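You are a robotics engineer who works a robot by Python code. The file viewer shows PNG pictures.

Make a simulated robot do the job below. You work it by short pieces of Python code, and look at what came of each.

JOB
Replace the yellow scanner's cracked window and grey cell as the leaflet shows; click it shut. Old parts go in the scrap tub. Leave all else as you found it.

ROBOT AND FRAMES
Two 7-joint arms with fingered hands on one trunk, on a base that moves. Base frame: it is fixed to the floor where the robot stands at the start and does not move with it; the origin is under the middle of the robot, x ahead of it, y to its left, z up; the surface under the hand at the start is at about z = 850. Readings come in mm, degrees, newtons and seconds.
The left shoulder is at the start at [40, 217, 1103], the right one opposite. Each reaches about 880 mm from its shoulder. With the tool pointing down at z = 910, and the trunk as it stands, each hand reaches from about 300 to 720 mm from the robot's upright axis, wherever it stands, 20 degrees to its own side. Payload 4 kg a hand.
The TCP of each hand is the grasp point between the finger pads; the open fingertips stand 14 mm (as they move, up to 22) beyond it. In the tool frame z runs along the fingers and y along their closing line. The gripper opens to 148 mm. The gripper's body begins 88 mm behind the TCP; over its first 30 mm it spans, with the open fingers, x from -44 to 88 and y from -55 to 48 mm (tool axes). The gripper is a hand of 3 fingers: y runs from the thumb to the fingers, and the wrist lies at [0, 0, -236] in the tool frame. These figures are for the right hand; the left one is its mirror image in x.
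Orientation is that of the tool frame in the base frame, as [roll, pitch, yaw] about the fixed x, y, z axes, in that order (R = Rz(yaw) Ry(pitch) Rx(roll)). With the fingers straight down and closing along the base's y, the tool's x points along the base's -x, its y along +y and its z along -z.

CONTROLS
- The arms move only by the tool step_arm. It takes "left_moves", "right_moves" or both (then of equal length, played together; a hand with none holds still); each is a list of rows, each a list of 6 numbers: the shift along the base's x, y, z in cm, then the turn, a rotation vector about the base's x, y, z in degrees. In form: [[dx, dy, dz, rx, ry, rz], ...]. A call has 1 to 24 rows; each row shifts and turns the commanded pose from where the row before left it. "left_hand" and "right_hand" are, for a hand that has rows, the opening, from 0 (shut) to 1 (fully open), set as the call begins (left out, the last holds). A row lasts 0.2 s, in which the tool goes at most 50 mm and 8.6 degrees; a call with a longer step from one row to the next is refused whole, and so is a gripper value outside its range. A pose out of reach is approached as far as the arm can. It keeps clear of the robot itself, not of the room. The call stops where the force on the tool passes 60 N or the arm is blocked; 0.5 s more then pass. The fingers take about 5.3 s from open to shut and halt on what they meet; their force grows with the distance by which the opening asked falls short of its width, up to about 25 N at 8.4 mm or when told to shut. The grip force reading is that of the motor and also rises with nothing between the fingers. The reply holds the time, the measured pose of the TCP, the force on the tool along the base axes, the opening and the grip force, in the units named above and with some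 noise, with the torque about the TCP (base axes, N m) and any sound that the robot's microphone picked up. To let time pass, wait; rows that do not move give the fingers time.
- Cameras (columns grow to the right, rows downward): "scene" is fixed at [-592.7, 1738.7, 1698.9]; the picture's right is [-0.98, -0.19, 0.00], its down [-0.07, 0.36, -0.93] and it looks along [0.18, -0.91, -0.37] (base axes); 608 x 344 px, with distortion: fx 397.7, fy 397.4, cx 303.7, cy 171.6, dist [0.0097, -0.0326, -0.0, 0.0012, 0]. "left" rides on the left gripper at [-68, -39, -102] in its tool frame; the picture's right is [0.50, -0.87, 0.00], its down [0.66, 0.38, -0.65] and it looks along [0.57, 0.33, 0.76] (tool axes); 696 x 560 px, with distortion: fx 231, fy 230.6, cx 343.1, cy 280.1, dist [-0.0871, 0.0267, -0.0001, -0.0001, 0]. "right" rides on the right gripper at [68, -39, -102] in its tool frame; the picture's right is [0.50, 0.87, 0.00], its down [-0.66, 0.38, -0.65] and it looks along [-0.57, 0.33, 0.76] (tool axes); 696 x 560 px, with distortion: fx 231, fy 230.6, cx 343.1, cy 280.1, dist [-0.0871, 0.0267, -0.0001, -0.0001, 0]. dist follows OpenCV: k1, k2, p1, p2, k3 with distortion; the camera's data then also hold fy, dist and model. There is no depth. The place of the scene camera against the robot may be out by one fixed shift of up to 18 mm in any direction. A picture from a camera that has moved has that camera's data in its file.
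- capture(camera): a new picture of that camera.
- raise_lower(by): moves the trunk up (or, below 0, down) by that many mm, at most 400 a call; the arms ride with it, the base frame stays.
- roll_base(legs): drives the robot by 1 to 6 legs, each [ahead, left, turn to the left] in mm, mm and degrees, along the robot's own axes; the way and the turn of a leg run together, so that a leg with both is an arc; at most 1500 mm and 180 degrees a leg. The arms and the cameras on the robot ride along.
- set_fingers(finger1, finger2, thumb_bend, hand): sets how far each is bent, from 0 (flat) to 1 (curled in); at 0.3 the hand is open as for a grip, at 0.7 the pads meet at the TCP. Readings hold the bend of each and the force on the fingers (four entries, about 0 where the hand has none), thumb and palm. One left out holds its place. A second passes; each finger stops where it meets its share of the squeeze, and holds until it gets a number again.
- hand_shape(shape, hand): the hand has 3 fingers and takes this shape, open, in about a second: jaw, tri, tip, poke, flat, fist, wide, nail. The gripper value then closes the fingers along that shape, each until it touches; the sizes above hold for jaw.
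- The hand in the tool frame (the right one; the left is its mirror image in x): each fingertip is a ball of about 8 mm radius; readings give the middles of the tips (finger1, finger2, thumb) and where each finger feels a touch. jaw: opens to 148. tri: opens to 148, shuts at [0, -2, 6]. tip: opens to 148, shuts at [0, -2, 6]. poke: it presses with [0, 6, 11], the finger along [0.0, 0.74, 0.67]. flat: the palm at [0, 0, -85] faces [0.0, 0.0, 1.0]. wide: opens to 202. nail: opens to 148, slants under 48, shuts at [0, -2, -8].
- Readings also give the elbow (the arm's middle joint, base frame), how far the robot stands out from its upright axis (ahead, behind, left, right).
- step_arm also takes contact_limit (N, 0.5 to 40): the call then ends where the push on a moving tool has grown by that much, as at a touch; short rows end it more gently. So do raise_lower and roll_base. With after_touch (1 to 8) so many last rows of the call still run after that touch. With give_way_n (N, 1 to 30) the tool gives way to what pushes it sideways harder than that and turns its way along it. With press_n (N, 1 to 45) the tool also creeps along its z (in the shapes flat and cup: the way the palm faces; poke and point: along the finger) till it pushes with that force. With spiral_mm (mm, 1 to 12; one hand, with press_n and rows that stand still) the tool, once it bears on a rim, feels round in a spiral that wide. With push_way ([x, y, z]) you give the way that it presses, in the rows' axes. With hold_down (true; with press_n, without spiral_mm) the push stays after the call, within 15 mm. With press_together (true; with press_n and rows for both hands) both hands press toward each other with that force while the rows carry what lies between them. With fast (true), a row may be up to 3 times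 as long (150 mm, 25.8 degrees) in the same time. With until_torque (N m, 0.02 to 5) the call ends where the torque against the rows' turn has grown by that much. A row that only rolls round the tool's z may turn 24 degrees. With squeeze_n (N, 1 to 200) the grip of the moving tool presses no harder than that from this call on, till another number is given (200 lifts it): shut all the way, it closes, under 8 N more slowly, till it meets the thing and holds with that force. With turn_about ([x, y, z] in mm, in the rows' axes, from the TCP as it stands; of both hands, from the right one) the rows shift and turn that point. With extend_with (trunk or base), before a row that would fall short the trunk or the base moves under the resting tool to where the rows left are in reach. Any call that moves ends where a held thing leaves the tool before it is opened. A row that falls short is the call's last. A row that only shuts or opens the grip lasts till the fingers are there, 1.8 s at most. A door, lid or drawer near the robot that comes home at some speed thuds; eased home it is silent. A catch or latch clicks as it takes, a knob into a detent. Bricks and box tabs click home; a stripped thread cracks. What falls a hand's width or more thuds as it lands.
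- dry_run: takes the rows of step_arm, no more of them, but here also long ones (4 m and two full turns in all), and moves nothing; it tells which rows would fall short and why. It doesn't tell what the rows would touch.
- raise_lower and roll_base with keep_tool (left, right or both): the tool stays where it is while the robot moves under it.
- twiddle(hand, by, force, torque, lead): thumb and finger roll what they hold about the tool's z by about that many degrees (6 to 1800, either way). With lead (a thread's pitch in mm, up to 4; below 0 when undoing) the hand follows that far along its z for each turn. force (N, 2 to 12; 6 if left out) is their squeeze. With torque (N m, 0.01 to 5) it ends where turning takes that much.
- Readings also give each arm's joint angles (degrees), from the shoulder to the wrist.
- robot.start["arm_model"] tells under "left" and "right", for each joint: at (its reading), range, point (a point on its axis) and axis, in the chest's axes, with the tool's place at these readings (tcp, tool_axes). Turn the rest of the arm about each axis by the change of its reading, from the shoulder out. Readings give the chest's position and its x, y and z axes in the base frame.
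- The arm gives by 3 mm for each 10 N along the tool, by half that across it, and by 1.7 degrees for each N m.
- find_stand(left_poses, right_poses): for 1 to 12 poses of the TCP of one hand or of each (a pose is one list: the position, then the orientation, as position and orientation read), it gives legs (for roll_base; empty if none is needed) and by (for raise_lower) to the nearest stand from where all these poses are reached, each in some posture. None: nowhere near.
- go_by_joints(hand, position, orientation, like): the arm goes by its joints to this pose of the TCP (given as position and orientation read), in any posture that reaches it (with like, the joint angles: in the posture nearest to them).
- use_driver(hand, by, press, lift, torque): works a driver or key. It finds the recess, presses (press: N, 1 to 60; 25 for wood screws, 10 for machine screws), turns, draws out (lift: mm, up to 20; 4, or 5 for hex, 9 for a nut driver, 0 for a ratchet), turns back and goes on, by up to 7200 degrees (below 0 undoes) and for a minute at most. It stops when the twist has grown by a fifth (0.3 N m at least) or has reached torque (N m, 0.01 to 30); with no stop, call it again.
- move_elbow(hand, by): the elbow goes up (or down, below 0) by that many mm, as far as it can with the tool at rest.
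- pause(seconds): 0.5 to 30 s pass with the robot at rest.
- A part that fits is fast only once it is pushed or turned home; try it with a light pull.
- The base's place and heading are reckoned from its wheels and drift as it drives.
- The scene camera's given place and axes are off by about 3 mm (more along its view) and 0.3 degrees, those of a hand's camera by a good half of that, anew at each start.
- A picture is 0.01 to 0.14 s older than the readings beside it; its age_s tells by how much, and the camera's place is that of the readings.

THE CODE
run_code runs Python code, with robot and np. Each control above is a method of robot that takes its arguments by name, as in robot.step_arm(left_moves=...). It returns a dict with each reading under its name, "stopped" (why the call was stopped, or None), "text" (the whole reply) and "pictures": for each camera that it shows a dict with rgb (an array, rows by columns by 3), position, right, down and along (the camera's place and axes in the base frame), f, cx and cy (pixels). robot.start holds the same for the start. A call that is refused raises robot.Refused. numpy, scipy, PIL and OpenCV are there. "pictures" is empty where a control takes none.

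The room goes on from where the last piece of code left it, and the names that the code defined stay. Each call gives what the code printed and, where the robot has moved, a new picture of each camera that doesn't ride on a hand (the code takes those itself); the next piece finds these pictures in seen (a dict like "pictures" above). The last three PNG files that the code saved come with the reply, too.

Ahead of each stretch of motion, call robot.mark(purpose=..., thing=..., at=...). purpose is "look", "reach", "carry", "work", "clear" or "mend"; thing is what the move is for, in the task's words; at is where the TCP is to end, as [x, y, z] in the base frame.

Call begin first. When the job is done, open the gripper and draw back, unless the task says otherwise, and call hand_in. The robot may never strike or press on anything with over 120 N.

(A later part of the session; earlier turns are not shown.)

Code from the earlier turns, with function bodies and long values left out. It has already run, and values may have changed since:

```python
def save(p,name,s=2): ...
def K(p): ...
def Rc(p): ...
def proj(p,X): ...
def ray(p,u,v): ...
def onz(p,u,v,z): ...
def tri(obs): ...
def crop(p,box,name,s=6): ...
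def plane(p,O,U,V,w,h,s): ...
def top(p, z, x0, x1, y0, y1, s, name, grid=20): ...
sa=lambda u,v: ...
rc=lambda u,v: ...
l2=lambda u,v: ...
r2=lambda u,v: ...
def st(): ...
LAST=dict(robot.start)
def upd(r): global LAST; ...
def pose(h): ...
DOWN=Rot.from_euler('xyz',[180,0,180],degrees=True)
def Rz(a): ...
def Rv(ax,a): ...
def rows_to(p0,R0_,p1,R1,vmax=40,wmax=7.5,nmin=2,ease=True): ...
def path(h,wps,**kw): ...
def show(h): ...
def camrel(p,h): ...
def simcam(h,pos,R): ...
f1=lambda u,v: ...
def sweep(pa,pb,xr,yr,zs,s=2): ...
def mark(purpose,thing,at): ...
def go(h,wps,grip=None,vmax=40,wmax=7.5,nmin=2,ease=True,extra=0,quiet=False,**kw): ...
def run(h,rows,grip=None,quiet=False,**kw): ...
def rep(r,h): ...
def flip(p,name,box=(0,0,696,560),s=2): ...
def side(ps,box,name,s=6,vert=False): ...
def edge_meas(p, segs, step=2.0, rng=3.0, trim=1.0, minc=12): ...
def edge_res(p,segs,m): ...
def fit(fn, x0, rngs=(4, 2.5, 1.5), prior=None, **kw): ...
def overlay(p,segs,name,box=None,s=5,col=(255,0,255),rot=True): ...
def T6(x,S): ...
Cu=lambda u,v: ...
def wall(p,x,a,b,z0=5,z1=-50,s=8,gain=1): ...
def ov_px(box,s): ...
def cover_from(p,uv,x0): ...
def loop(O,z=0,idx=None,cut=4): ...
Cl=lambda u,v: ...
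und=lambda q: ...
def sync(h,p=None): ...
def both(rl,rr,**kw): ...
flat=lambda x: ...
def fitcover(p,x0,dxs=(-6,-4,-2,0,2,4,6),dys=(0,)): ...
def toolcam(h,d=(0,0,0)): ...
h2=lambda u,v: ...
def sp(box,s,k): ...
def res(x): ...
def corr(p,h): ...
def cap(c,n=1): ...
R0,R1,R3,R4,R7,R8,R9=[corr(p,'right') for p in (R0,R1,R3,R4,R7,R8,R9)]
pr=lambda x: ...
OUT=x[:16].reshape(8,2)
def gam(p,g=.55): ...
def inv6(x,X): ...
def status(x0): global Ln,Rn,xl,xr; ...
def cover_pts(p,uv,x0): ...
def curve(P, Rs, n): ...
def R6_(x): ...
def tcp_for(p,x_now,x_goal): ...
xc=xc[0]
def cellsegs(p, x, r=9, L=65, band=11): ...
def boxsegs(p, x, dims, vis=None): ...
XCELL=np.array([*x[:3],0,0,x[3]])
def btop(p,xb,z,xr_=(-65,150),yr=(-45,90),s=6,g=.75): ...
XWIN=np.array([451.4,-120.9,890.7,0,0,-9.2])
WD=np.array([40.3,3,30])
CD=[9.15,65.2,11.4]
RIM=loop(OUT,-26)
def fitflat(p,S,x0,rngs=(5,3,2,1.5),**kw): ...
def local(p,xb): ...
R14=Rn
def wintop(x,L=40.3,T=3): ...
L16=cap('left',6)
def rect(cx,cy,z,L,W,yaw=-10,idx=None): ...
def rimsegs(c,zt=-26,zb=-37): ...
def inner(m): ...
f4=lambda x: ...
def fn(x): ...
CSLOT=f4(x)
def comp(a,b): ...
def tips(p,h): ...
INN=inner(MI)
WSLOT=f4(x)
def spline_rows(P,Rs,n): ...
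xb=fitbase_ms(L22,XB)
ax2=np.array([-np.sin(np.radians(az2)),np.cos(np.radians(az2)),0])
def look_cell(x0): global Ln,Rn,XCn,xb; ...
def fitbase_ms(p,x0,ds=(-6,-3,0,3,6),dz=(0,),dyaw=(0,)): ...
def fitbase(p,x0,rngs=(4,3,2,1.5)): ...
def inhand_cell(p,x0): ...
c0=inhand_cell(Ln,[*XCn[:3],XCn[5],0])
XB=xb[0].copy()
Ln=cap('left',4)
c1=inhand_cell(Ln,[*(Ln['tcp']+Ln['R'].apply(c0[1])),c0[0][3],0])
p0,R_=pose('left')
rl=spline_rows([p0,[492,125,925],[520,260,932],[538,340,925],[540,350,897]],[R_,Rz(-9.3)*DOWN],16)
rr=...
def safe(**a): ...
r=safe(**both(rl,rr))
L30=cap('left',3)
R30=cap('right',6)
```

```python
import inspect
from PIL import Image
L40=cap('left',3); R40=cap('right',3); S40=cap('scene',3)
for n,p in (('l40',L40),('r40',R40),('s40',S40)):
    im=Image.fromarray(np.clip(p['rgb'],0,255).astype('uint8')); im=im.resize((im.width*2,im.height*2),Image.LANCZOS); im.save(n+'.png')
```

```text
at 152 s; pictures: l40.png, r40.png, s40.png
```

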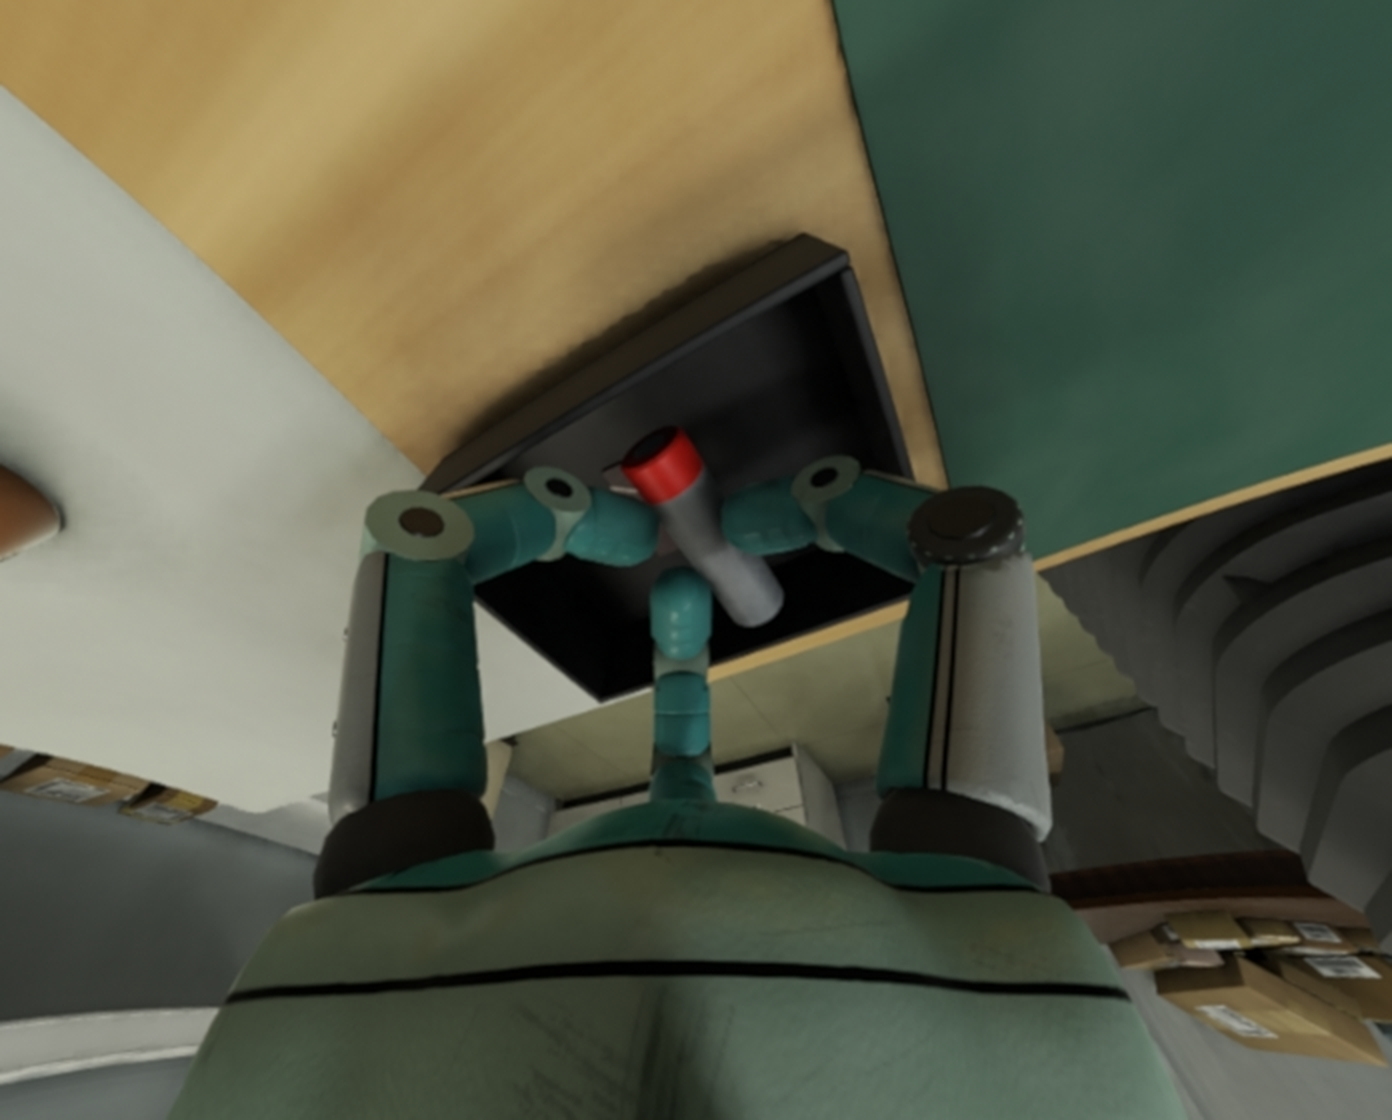

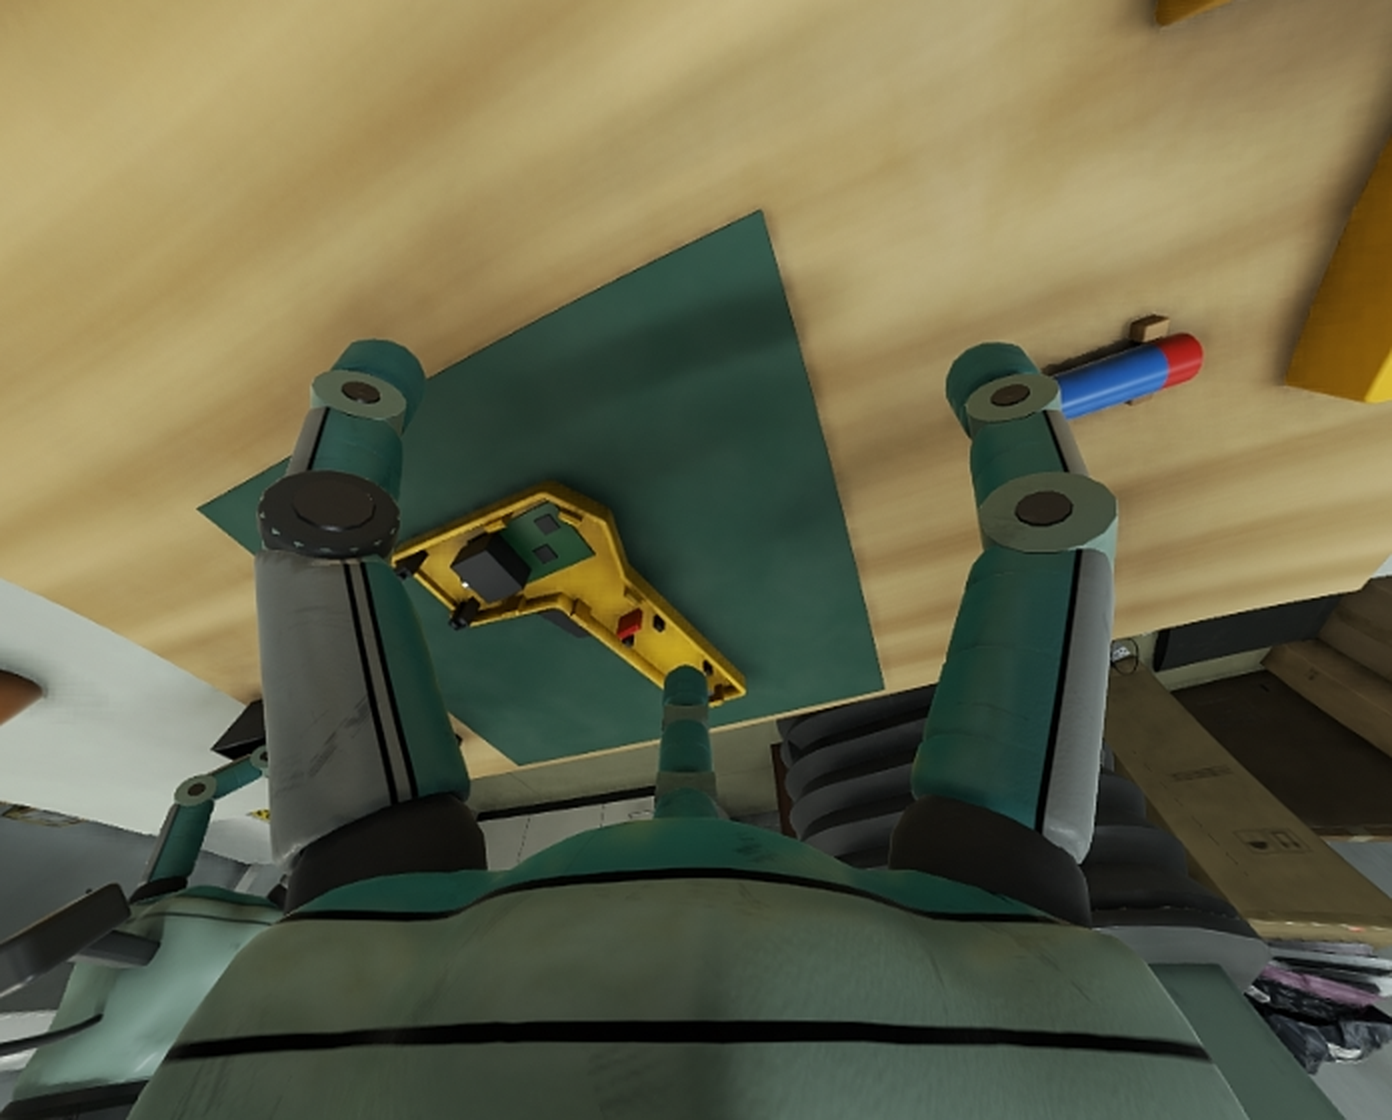

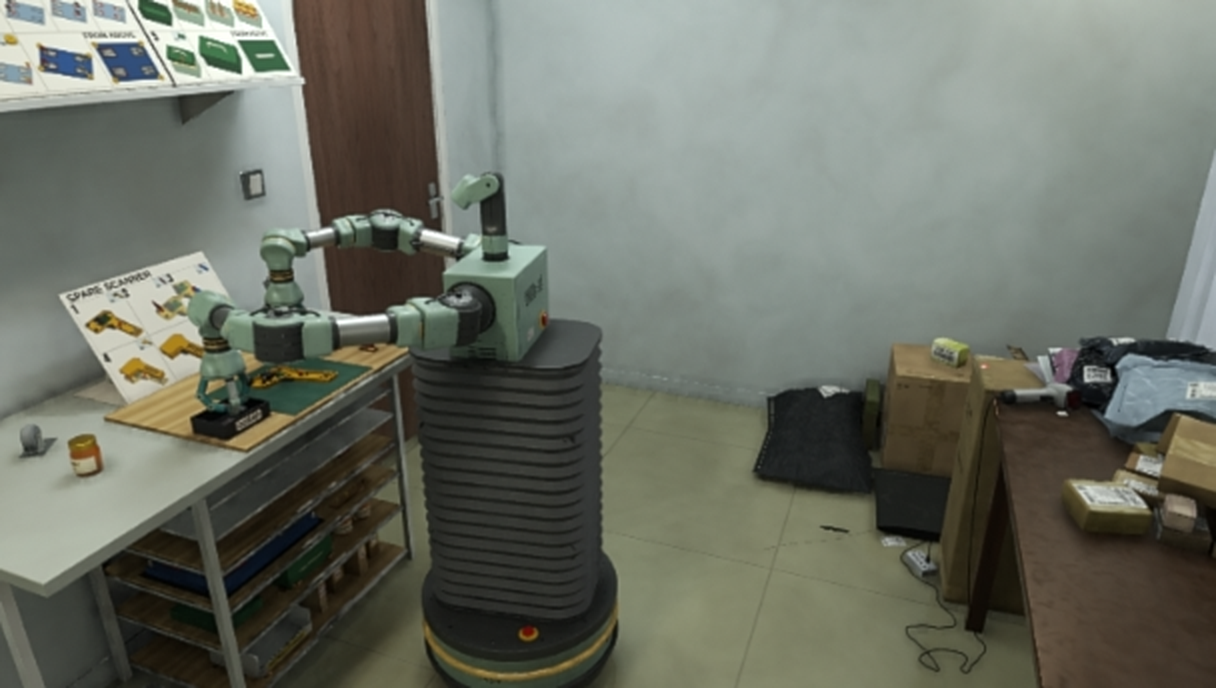

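```python
print(WSLOT,CSLOT,XWIN,WD,XCELL,CD,xc,XB)
print({k:v for k,v in LAST.items() if k.startswith('left_')})
print('OUT',OUT);print('RIM',np.round(RIM,1).tolist());print('INN',np.round(INN,1).tolist())
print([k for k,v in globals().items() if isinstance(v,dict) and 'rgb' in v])
```

```text
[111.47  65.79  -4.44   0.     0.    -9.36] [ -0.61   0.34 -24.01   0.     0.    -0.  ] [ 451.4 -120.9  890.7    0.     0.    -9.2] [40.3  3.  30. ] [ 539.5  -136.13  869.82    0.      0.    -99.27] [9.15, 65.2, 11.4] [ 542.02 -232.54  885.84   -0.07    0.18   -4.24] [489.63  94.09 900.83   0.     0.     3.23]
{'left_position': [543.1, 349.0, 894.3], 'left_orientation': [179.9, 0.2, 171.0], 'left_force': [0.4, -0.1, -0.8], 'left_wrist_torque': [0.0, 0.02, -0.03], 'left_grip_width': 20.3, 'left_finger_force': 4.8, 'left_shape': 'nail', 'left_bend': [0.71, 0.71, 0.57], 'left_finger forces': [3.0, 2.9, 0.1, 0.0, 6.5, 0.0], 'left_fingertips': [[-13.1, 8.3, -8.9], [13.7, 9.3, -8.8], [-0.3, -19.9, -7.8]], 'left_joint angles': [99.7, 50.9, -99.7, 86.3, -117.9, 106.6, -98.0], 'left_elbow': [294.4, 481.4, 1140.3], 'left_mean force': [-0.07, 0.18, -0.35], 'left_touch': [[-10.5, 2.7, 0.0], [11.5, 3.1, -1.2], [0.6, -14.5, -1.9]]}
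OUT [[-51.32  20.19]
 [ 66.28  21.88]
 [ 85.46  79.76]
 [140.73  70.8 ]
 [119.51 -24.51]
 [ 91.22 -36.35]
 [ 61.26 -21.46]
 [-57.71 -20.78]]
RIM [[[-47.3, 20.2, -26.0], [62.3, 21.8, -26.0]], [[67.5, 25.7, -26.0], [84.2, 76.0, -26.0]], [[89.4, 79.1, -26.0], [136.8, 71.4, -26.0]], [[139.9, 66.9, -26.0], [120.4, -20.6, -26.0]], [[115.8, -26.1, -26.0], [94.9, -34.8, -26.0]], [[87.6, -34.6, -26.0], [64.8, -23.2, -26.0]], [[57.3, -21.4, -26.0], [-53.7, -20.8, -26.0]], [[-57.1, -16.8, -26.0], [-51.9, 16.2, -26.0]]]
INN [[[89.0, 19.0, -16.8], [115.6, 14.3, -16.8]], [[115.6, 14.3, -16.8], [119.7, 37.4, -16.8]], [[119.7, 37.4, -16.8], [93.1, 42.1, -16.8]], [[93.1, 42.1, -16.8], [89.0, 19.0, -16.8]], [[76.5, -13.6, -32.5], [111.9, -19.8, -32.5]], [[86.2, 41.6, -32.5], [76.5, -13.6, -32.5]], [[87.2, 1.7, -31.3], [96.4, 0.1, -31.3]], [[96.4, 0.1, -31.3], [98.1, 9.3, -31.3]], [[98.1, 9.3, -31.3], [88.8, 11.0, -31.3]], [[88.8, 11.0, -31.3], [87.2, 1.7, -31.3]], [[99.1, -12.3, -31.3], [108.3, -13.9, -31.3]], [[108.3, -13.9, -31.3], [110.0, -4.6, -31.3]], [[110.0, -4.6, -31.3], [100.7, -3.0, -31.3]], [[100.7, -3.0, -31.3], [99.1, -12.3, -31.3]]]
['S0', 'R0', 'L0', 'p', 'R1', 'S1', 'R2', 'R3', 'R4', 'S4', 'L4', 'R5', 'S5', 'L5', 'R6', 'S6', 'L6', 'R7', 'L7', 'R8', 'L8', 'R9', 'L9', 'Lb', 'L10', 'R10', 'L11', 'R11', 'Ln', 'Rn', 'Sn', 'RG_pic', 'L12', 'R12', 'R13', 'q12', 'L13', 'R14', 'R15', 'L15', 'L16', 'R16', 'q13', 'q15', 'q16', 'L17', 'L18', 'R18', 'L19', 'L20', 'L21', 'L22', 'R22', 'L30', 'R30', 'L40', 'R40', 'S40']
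at 152 s; pictures: none, as the robot has not moved
```

```python
sync('left',L40); p,R=pose('left'); print(p)
mark('clear','grey cell in the scrap tub',p+[0,0,70])
rows=[[0]*6]*2+[[0,0,d,0,0,0] for d in (.4,1,1.6,2,1.4,.6)]
r=run('left',rows,grip=.19)
L41=cap('left',3); flip(gam(L41,.6),'a.png',(150,120,550,440),3)
```

```text
[541.64 350.03 896.13]
time_s: 155.5 | position: [542.9, 349.1, 967.4] | orientation: [179.9, 0.2, 171.0] | force: [0.7, -0.1, 0.1] | wrist_torque: [-0.02, 0.03, 0.0] | grip_width: 28.1 | finger_force: 0.1 | shape: nail | bend: [0.67, 0.68, 0.56] | finger forces: [0.0, 0.0, 0.0, 0.0, 0.1, 0.1] | fingertips: [[-19.0, 10.8, -7.8], [19.7, 11.5, -7.6], [-0.2, -22.5, -8.1]] | joint angles: [108.8, 49.3, -101.5, 83.4, -116.8, 115.1, -103.9] | elbow: [287.2, 472.1, 1181.5] | left joints allow a turn about the tool's z of: [70.0, -300.0] | chest position: [5.9, 0.8, 1101.7]
at 156 s; pictures: scene, a.png
```

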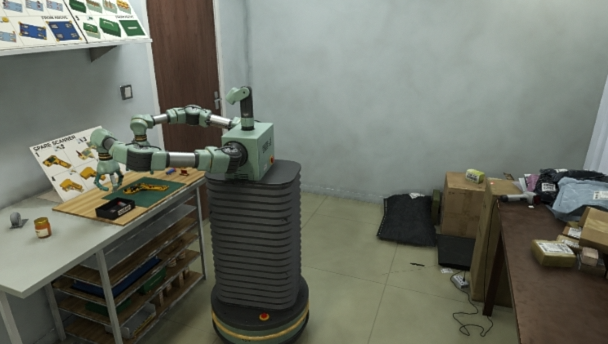

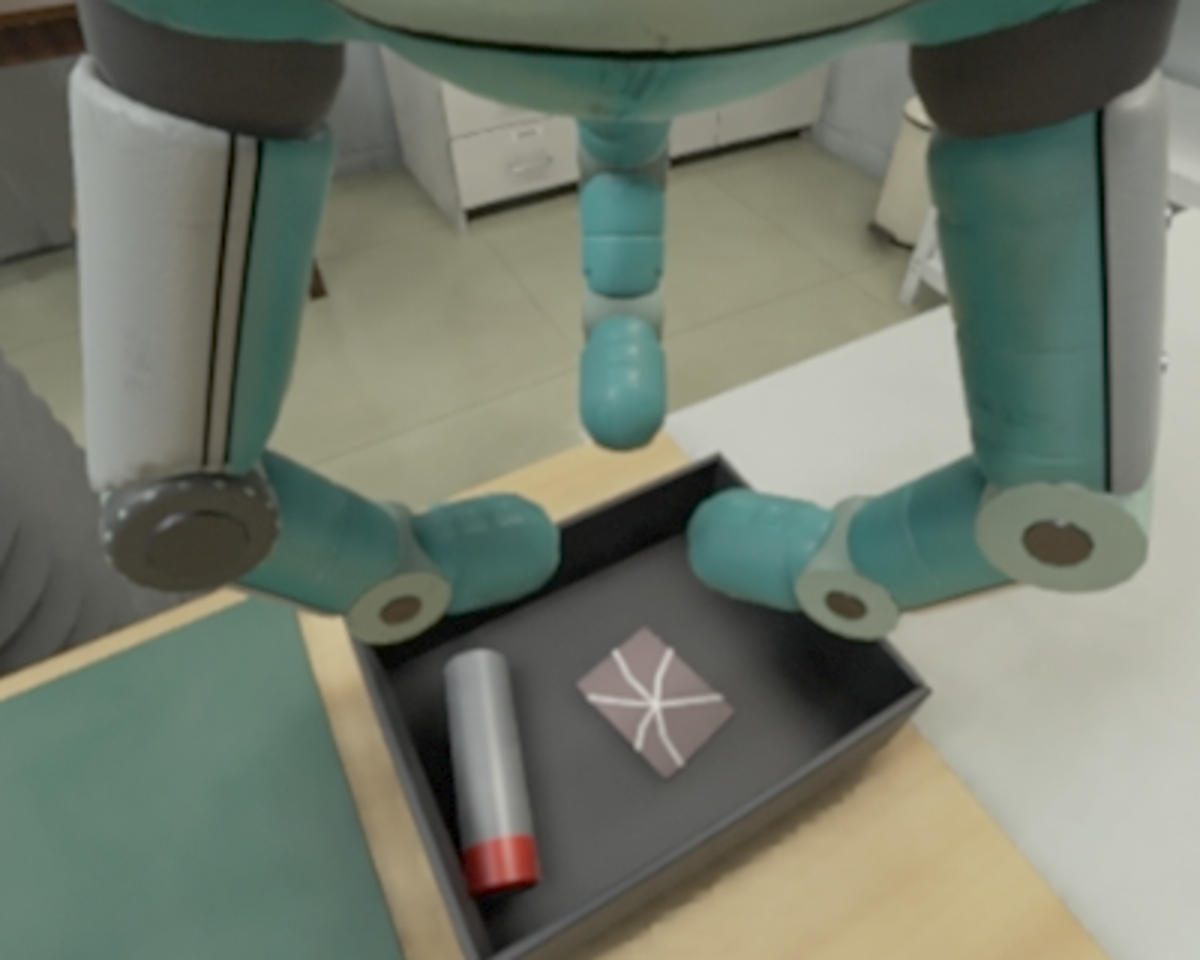

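```python
for n in ['R0','R1','R2','R3','R4','R12','R13','R14','R15','R16','L12','L13','L15','L16','L17','R30','L30']:
    p=globals()[n]; print(n,np.round(p['position']),np.round(proj(p,XWIN[:3])))
pl,Rl=pose('left'); pr,Rr=pose('right')
RW=Rz(XWIN[5])*DOWN
pw=XWIN[:3]+[0,0,45]
RCp=Rz(80.7)*DOWN
n=16
rl=spline_rows([pl,[505,150,985],[462,-70,965],pw],[Rl,RW],n)
rr=spline_rows([pr,[590,-80,985],[550,-250,1000],[520,-370,1000]],[Rr,RCp],12)
print(np.round(np.linalg.norm(np.array(rl)[:,:3],axis=1),1),np.round(np.linalg.norm(np.array(rr)[:,:3],axis=1),1))
print(robot.dry_run(**both(rl,rr))['text'])
flip(R0,'a.png'); flip(R14,'b.png'); flip(R1,'c.png')
```

```text
R0 [ 379. -113. 1134.] [299. 165.]
R1 [ 470.  -70. 1131.] [ 193. -842.]
R2 [ 645.   20. 1116.] [-10000.    481.]
R3 [ 452.   63. 1049.] [-2997. -3311.]
R4 [446.  66. 996.] [-398464. -322489.]
R12 [ 630. -225.  994.] [117. 302.]
R13 [ 631. -227.  983.] [102. 312.]
R14 [ 631. -211. 1038.] [158. 273.]
R15 [ 640.  -48. 1018.] [784. 126.]
R16 [637. -51. 974.] [1252.  103.]
L12 [628. 152. 991.] [ 74815. -24027.]
L13 [ 628.  154. 1032.] [ 6598. -2346.]
L15 [ 669.  107. 1027.] [1904. -119.]
L16 [ 668.  104. 1001.] [3814. -451.]
L17 [671. 104. 996.] [3232. -229.]
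R30 [ 666.  -37. 1045.] [546. 292.]
L30 [604. 299. 999.] [-1.00e+04  1.57e+08]
[1.4 2.1 2.6 3.1 3.5 3.7 3.9 4.1 4.1 4.  3.8 3.4 3.  2.5 2.1 1.5] [1.7 2.6 3.3 3.6 4.1 4.4 4.4 4.2 3.8 3.3 2.6 1.7]
every row is in reach
left fingertips at the last pose, as now bent (base frame): [[471.0, -113.0, 943.0], [433.0, -107.0, 943.0], [447.0, -143.0, 943.0]]
right fingertips at the last pose, as now bent (base frame): [[466.0, -435.0, 994.0], [489.0, -295.0, 994.0], [599.0, -385.0, 994.0]]
at 156 s; pictures: scene, a.png, b.png, c.png
```

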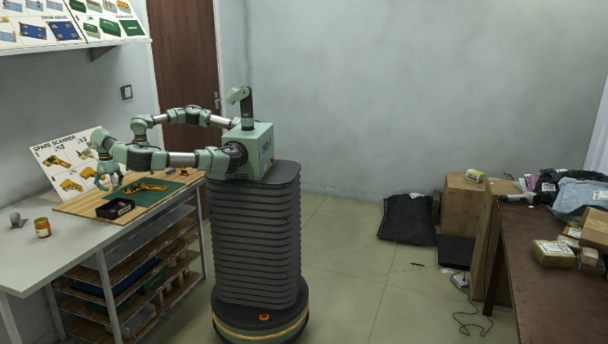

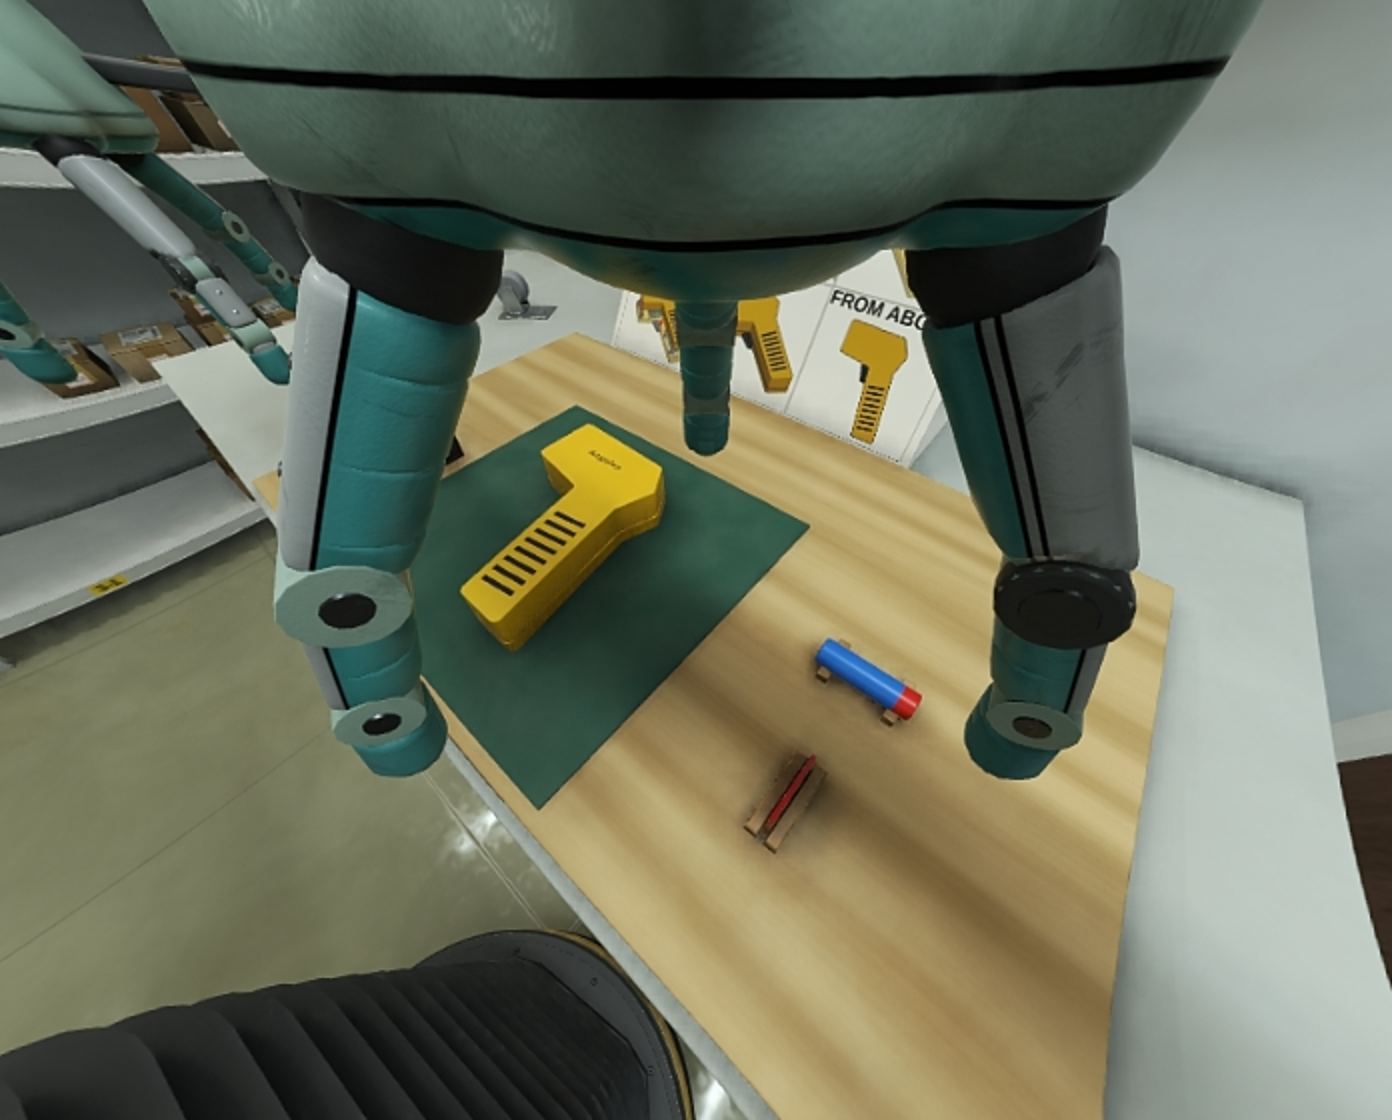

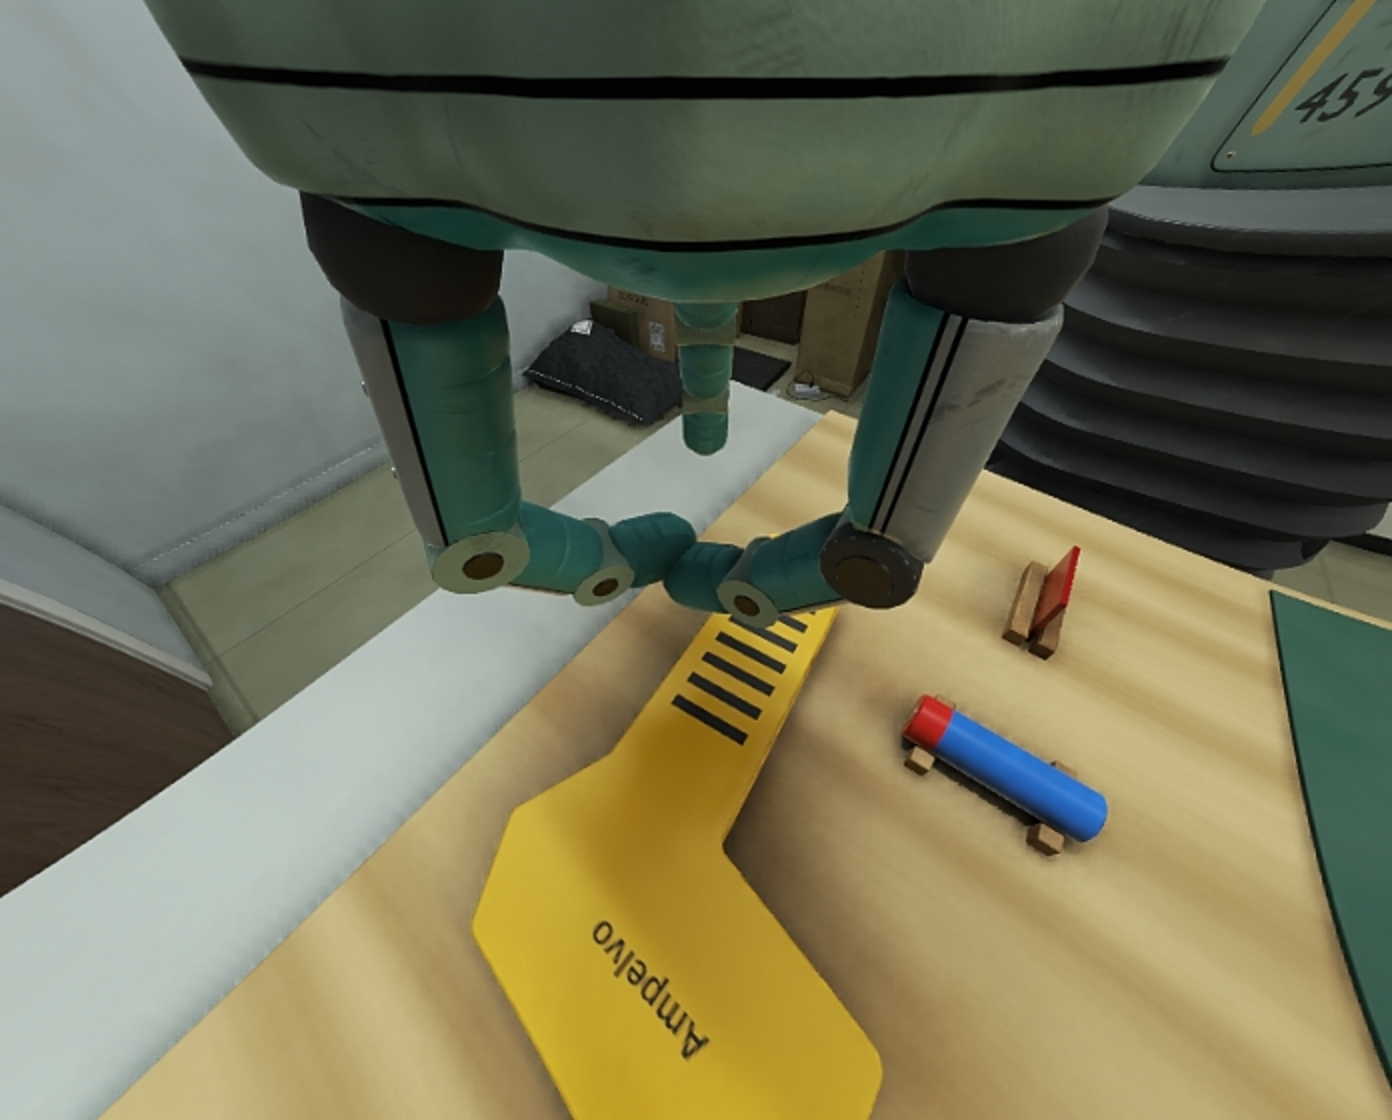

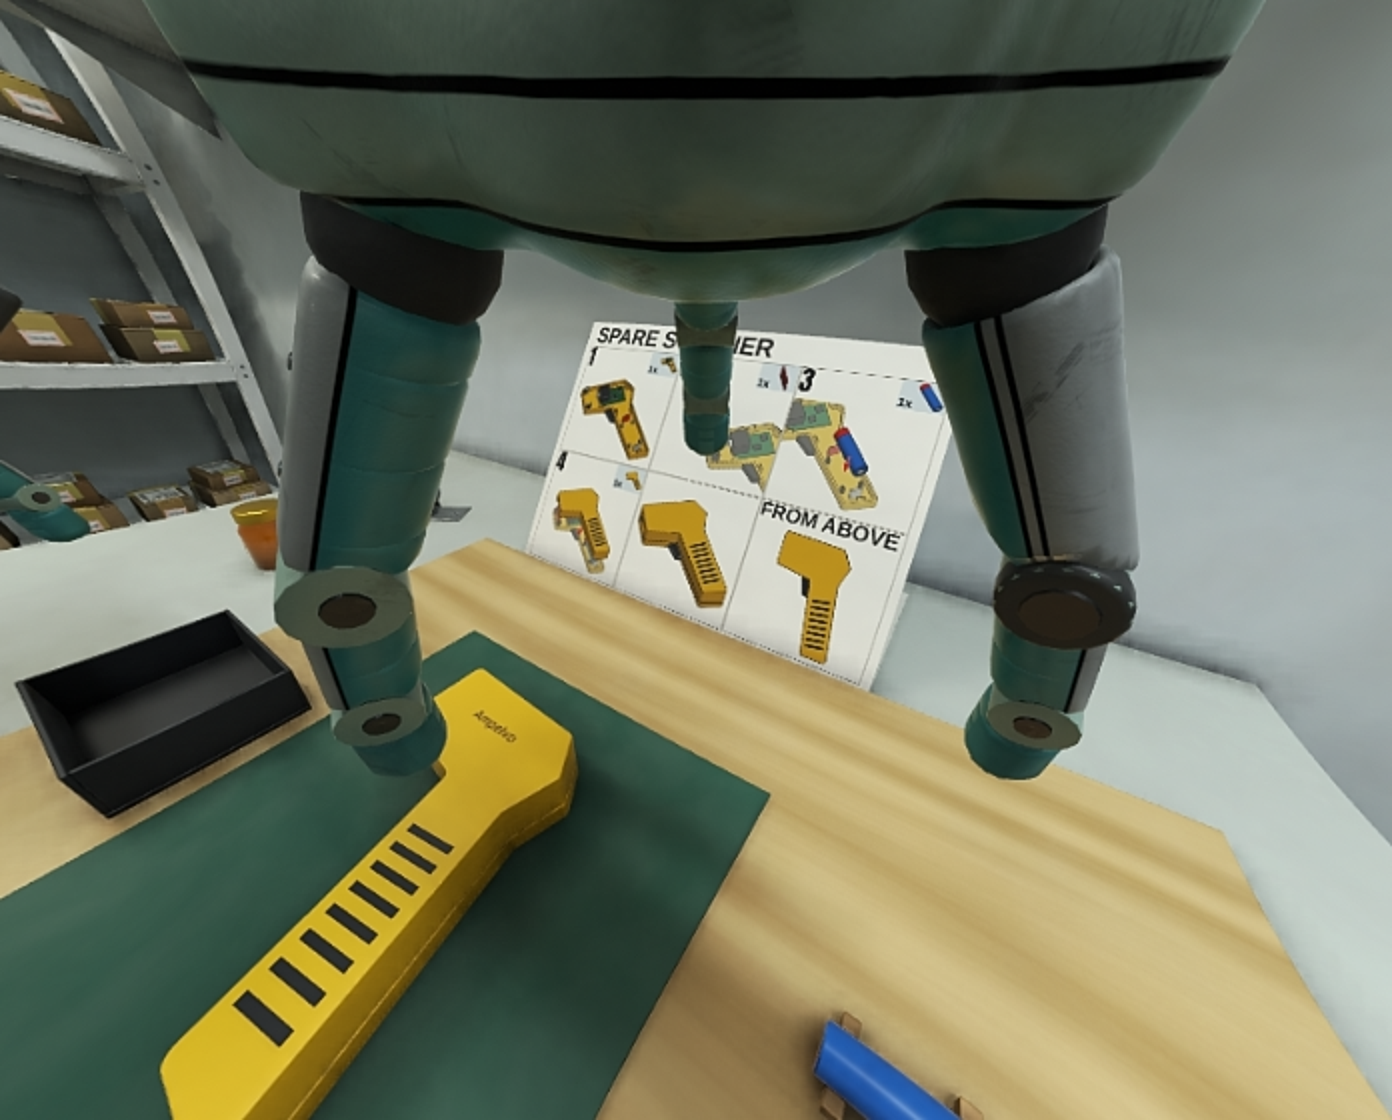

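```python
mark('reach','new window',XWIN[:3])
pw=XWIN[:3]+[0,4,38]
rl=spline_rows([pl,[505,150,985],[462,-70,960],pw],[Rl,RW],16)
rr=spline_rows([pr,[590,-80,985],[550,-250,1000],[530,-360,1000]],[Rr,RCp],12)
r=safe(**both(rl,rr)); rep(r,'left'); rep(r,'right')
r=upd(robot.set_fingers(finger1=.68,finger2=.68,thumb_bend=.61,hand='left')); rep(r,'left')
L42=cap('left',6); R42=cap('right',4)
overlay(gam(L42,.75),boxsegs(L42,XWIN,WD),'a.png',(250,150,450,330),5); flip(R42,'b.png')
```

```text
time_s: 160.1 | position: [449.0, -116.3, 929.2] | orientation: [-179.9, -0.3, 170.7] | force: [-0.6, -0.1, -0.1] | wrist_torque: [0.0, 0.01, 0.0] | grip_width: 28.1 | finger_force: 0.1 | shape: nail | bend: [0.67, 0.68, 0.56] | finger forces: [0.1, 0.0, 0.0, 0.1, 0.0, 0.0] | fingertips: [[-19.0, 10.8, -7.8], [19.7, 11.5, -7.6], [-0.2, -22.5, -8.1]] | joint angles: [97.6, -4.0, -87.8, 82.4, -119.8, 113.2, -49.8] | elbow: [399.8, 159.9, 1152.5] | left joints allow a turn about the tool's z of: [120.0, -240.0] | right joints allow a turn about the tool's z of: [200.0, -170.0] | chest position: [5.0, -1.7, 1099.8]
time_s: 160.1 | position: [527.8, -362.0, 1001.7] | orientation: [179.8, 0.1, -99.0] | force: [0.2, -0.1, -0.7] | wrist_torque: [0.0, -0.05, 0.01] | grip_width: 147.8 | finger_force: 0.2 | shape: jaw | bend: [0.3, 0.29, 0.3] | finger forces: [0.0, 0.1, 0.0, 0.0, 0.0, 0.1] | fingertips: [[70.9, 40.9, 6.7], [-71.7, 40.9, 5.8], [-0.1, -82.4, 6.3]] | joint angles: [119.7, 49.6, -113.3, 84.0, -108.3, 112.5, 3.0] | elbow: [269.8, -476.0, 1221.4] | left joints allow a turn about the tool's z of: [120.0, -240.0] | right joints allow a turn about the tool's z of: [200.0, -170.0] | chest position: [5.0, -1.7, 1099.8]
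time_s: 161.4 | position: [449.1, -116.4, 929.1] | orientation: [-179.9, -0.3, 170.7] | force: [-0.4, 0.2, 0.4] | mean force: [0.06, 0.01, 0.07] | wrist_torque: [0.0, 0.02, 0.03] | grip_width: 11.8 | finger_force: 0.1 | shape: fingers | bend: [0.7, 0.71, 0.61] | finger forces: [0.1, 0.0, 0.0, 0.0, 0.0, 0.0] | fingertips: [[-14.4, 9.6, -6.8], [13.1, 7.7, -5.8], [0.3, -14.0, -6.9]] | joint angles: [97.6, -4.0, -87.9, 82.3, -119.8, 113.2, -49.8] | elbow: [399.8, 159.9, 1152.5] | chest position: [5.0, -1.8, 1099.8]
at 161 s; pictures: scene, a.png, b.png
```

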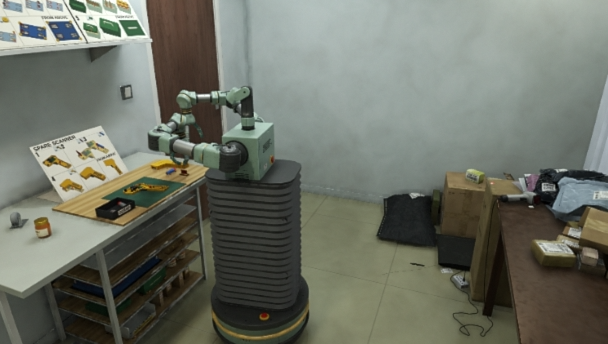

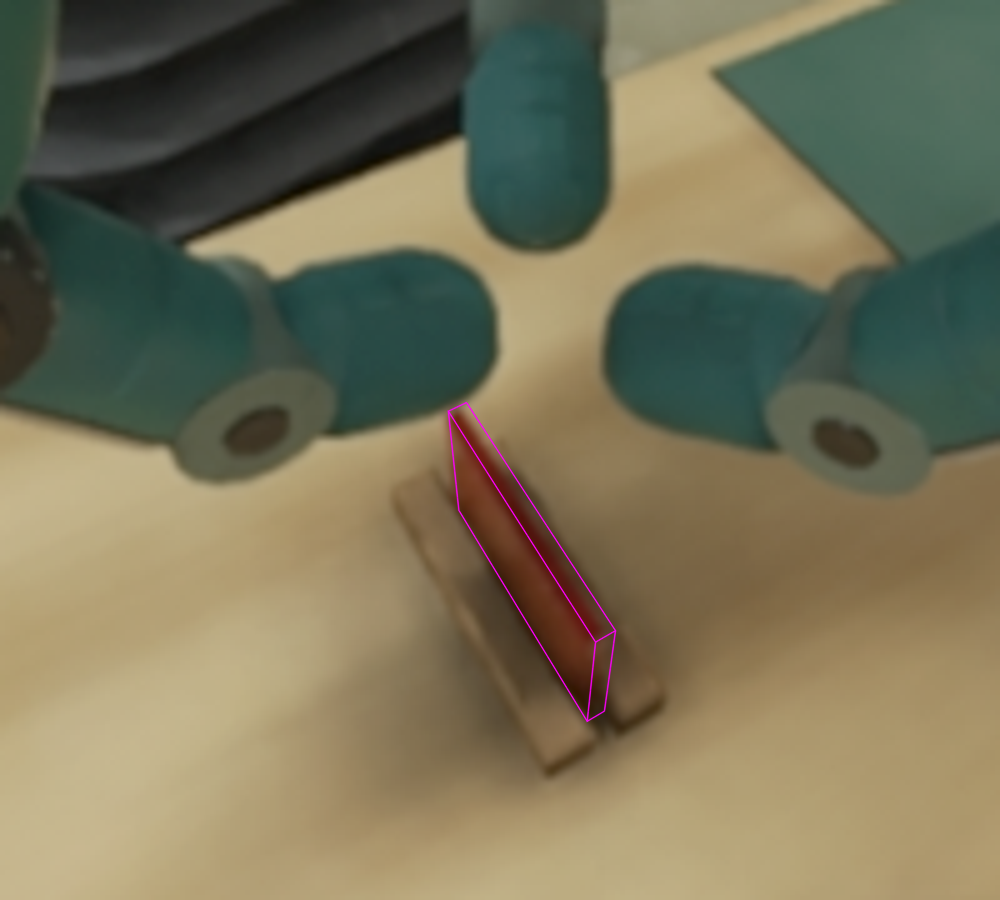

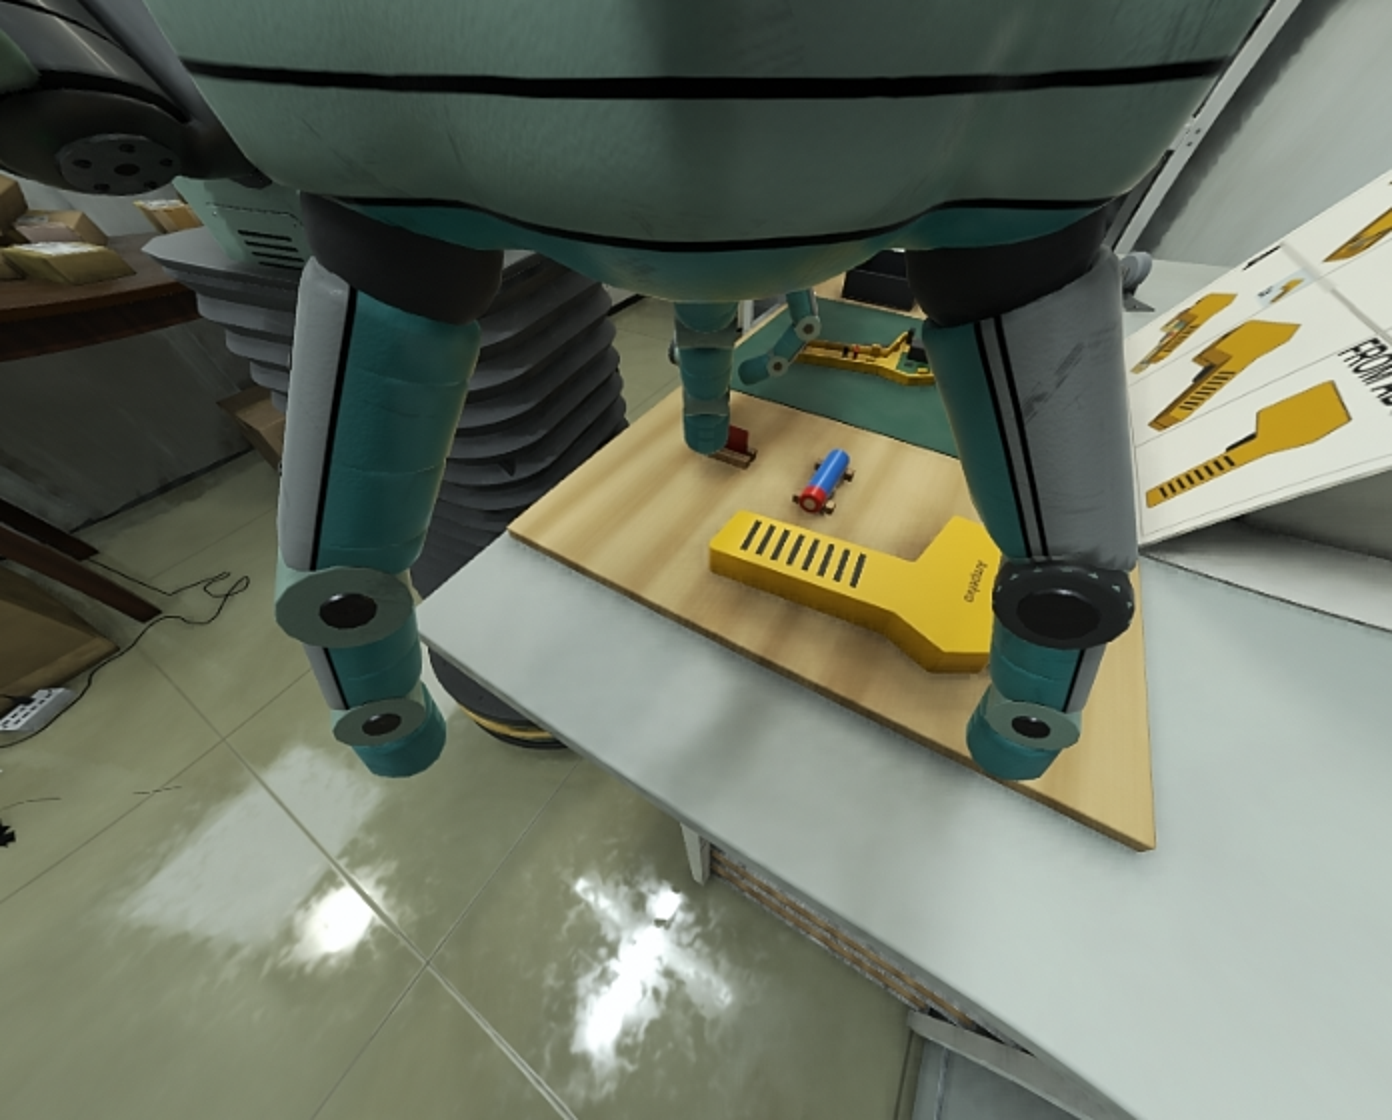

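```python
r=robot.capture(camera='left'); print(r['text'][:1500])
L43=cap('left',6)
side([gam(L42,.75),gam(L43,.75)],(200,150,500,400),'a.png',2)
```

```text
taken
at 161 s; pictures: a.png
```

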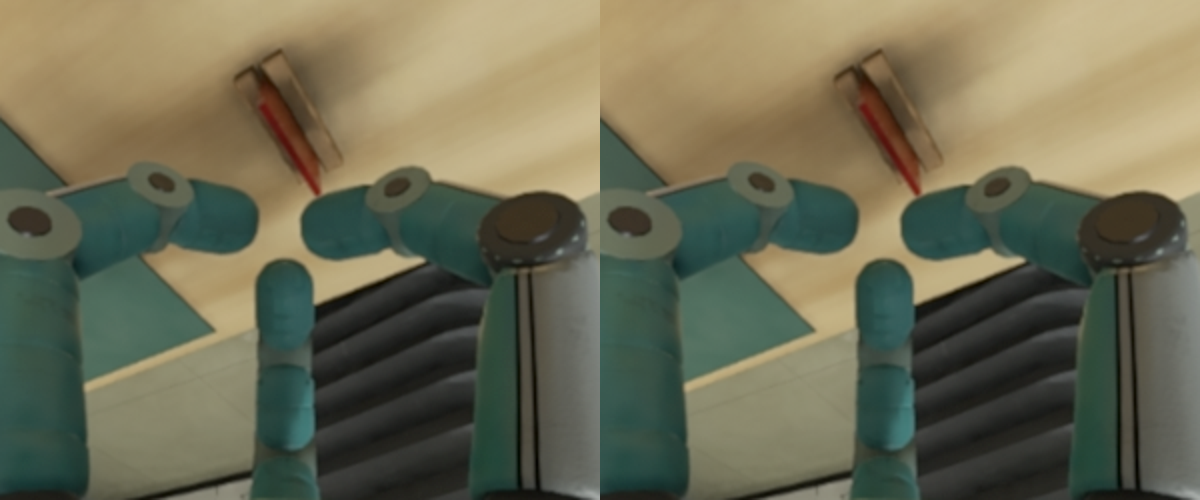

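```python
r=upd(robot.pause(seconds=1)); rep(r,'left')
L43=cap('left',6)
side([gam(L42,.75),gam(L43,.75),gam(L16,.75)],(200,150,500,400),'a.png',2)
```

```text
time_s: 162.4 | position: [449.1, -116.4, 929.1] | orientation: [180.0, -0.5, 170.8] | force: [-0.7, 0.1, 0.0] | mean force: [-0.16, 0.04, 0.03] | wrist_torque: [0.02, 0.0, -0.01] | grip_width: 6.7 | finger_force: 0.1 | shape: fingers | bend: [0.72, 0.72, 0.62] | finger forces: [0.0, 0.0, 0.0, 0.1, 0.0, 0.0] | fingertips: [[-9.3, 5.8, -5.2], [8.9, 5.1, -4.6], [-0.1, -13.5, -6.3]] | joint angles: [97.6, -4.0, -87.9, 82.3, -119.8, 113.2, -49.8] | elbow: [399.8, 159.9, 1152.5] | chest position: [5.0, -1.8, 1099.8]
at 162 s; pictures: scene, a.png
```

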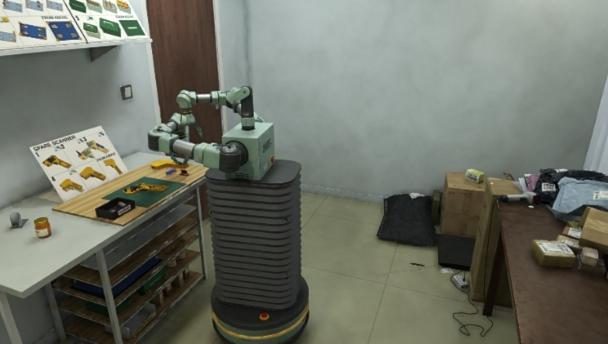

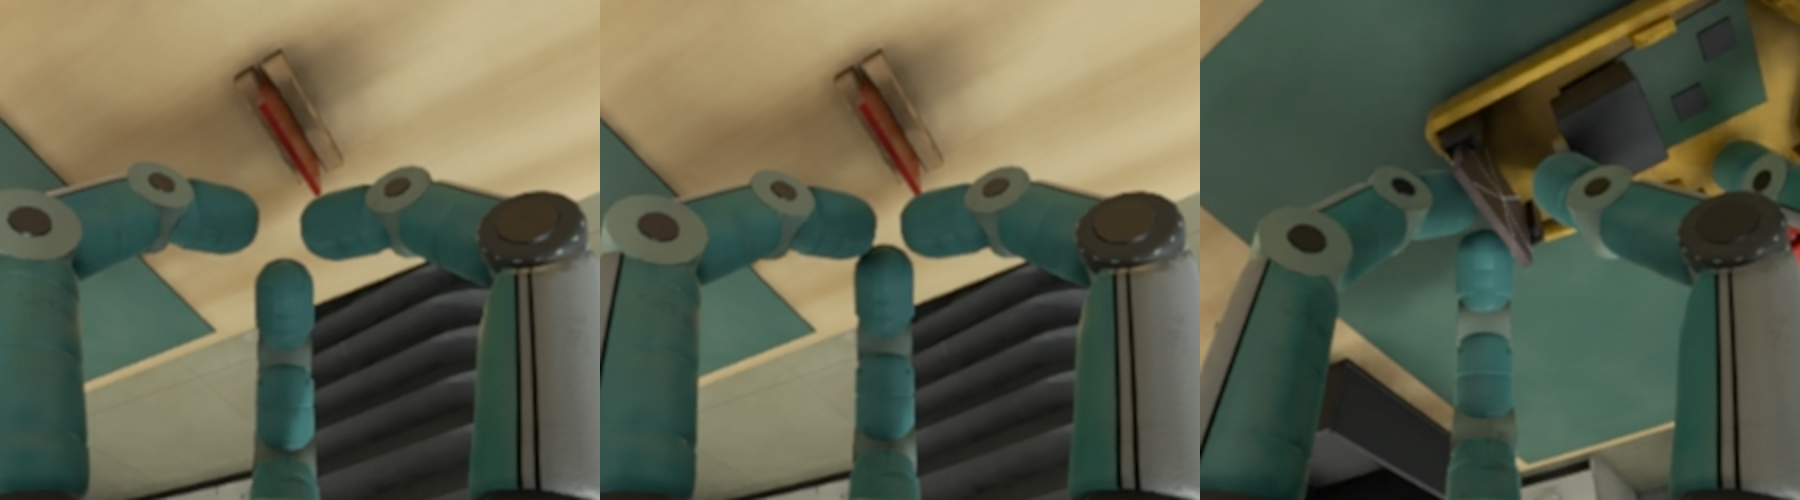

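```python
r=upd(robot.pause(seconds=1.5)); rep(r,'left')
```

```text
time_s: 163.9 | position: [449.1, -116.4, 929.1] | orientation: [180.0, -0.5, 170.8] | force: [-0.7, 0.1, 0.0] | mean force: [0.04, -0.08, -0.06] | wrist_torque: [-0.04, 0.02, -0.02] | grip_width: 4.6 | finger_force: 0.1 | shape: fingers | bend: [0.72, 0.73, 0.61] | finger forces: [0.1, 0.0, 0.1, 0.0, 0.1, 0.0] | fingertips: [[-7.2, 2.6, -1.7], [5.7, 2.8, -2.5], [0.1, -14.6, -4.8]] | joint angles: [97.6, -4.0, -87.9, 82.3, -119.8, 113.2, -49.8] | elbow: [399.8, 159.9, 1152.5] | chest position: [5.0, -1.8, 1099.8]
at 164 s; pictures: scene
```

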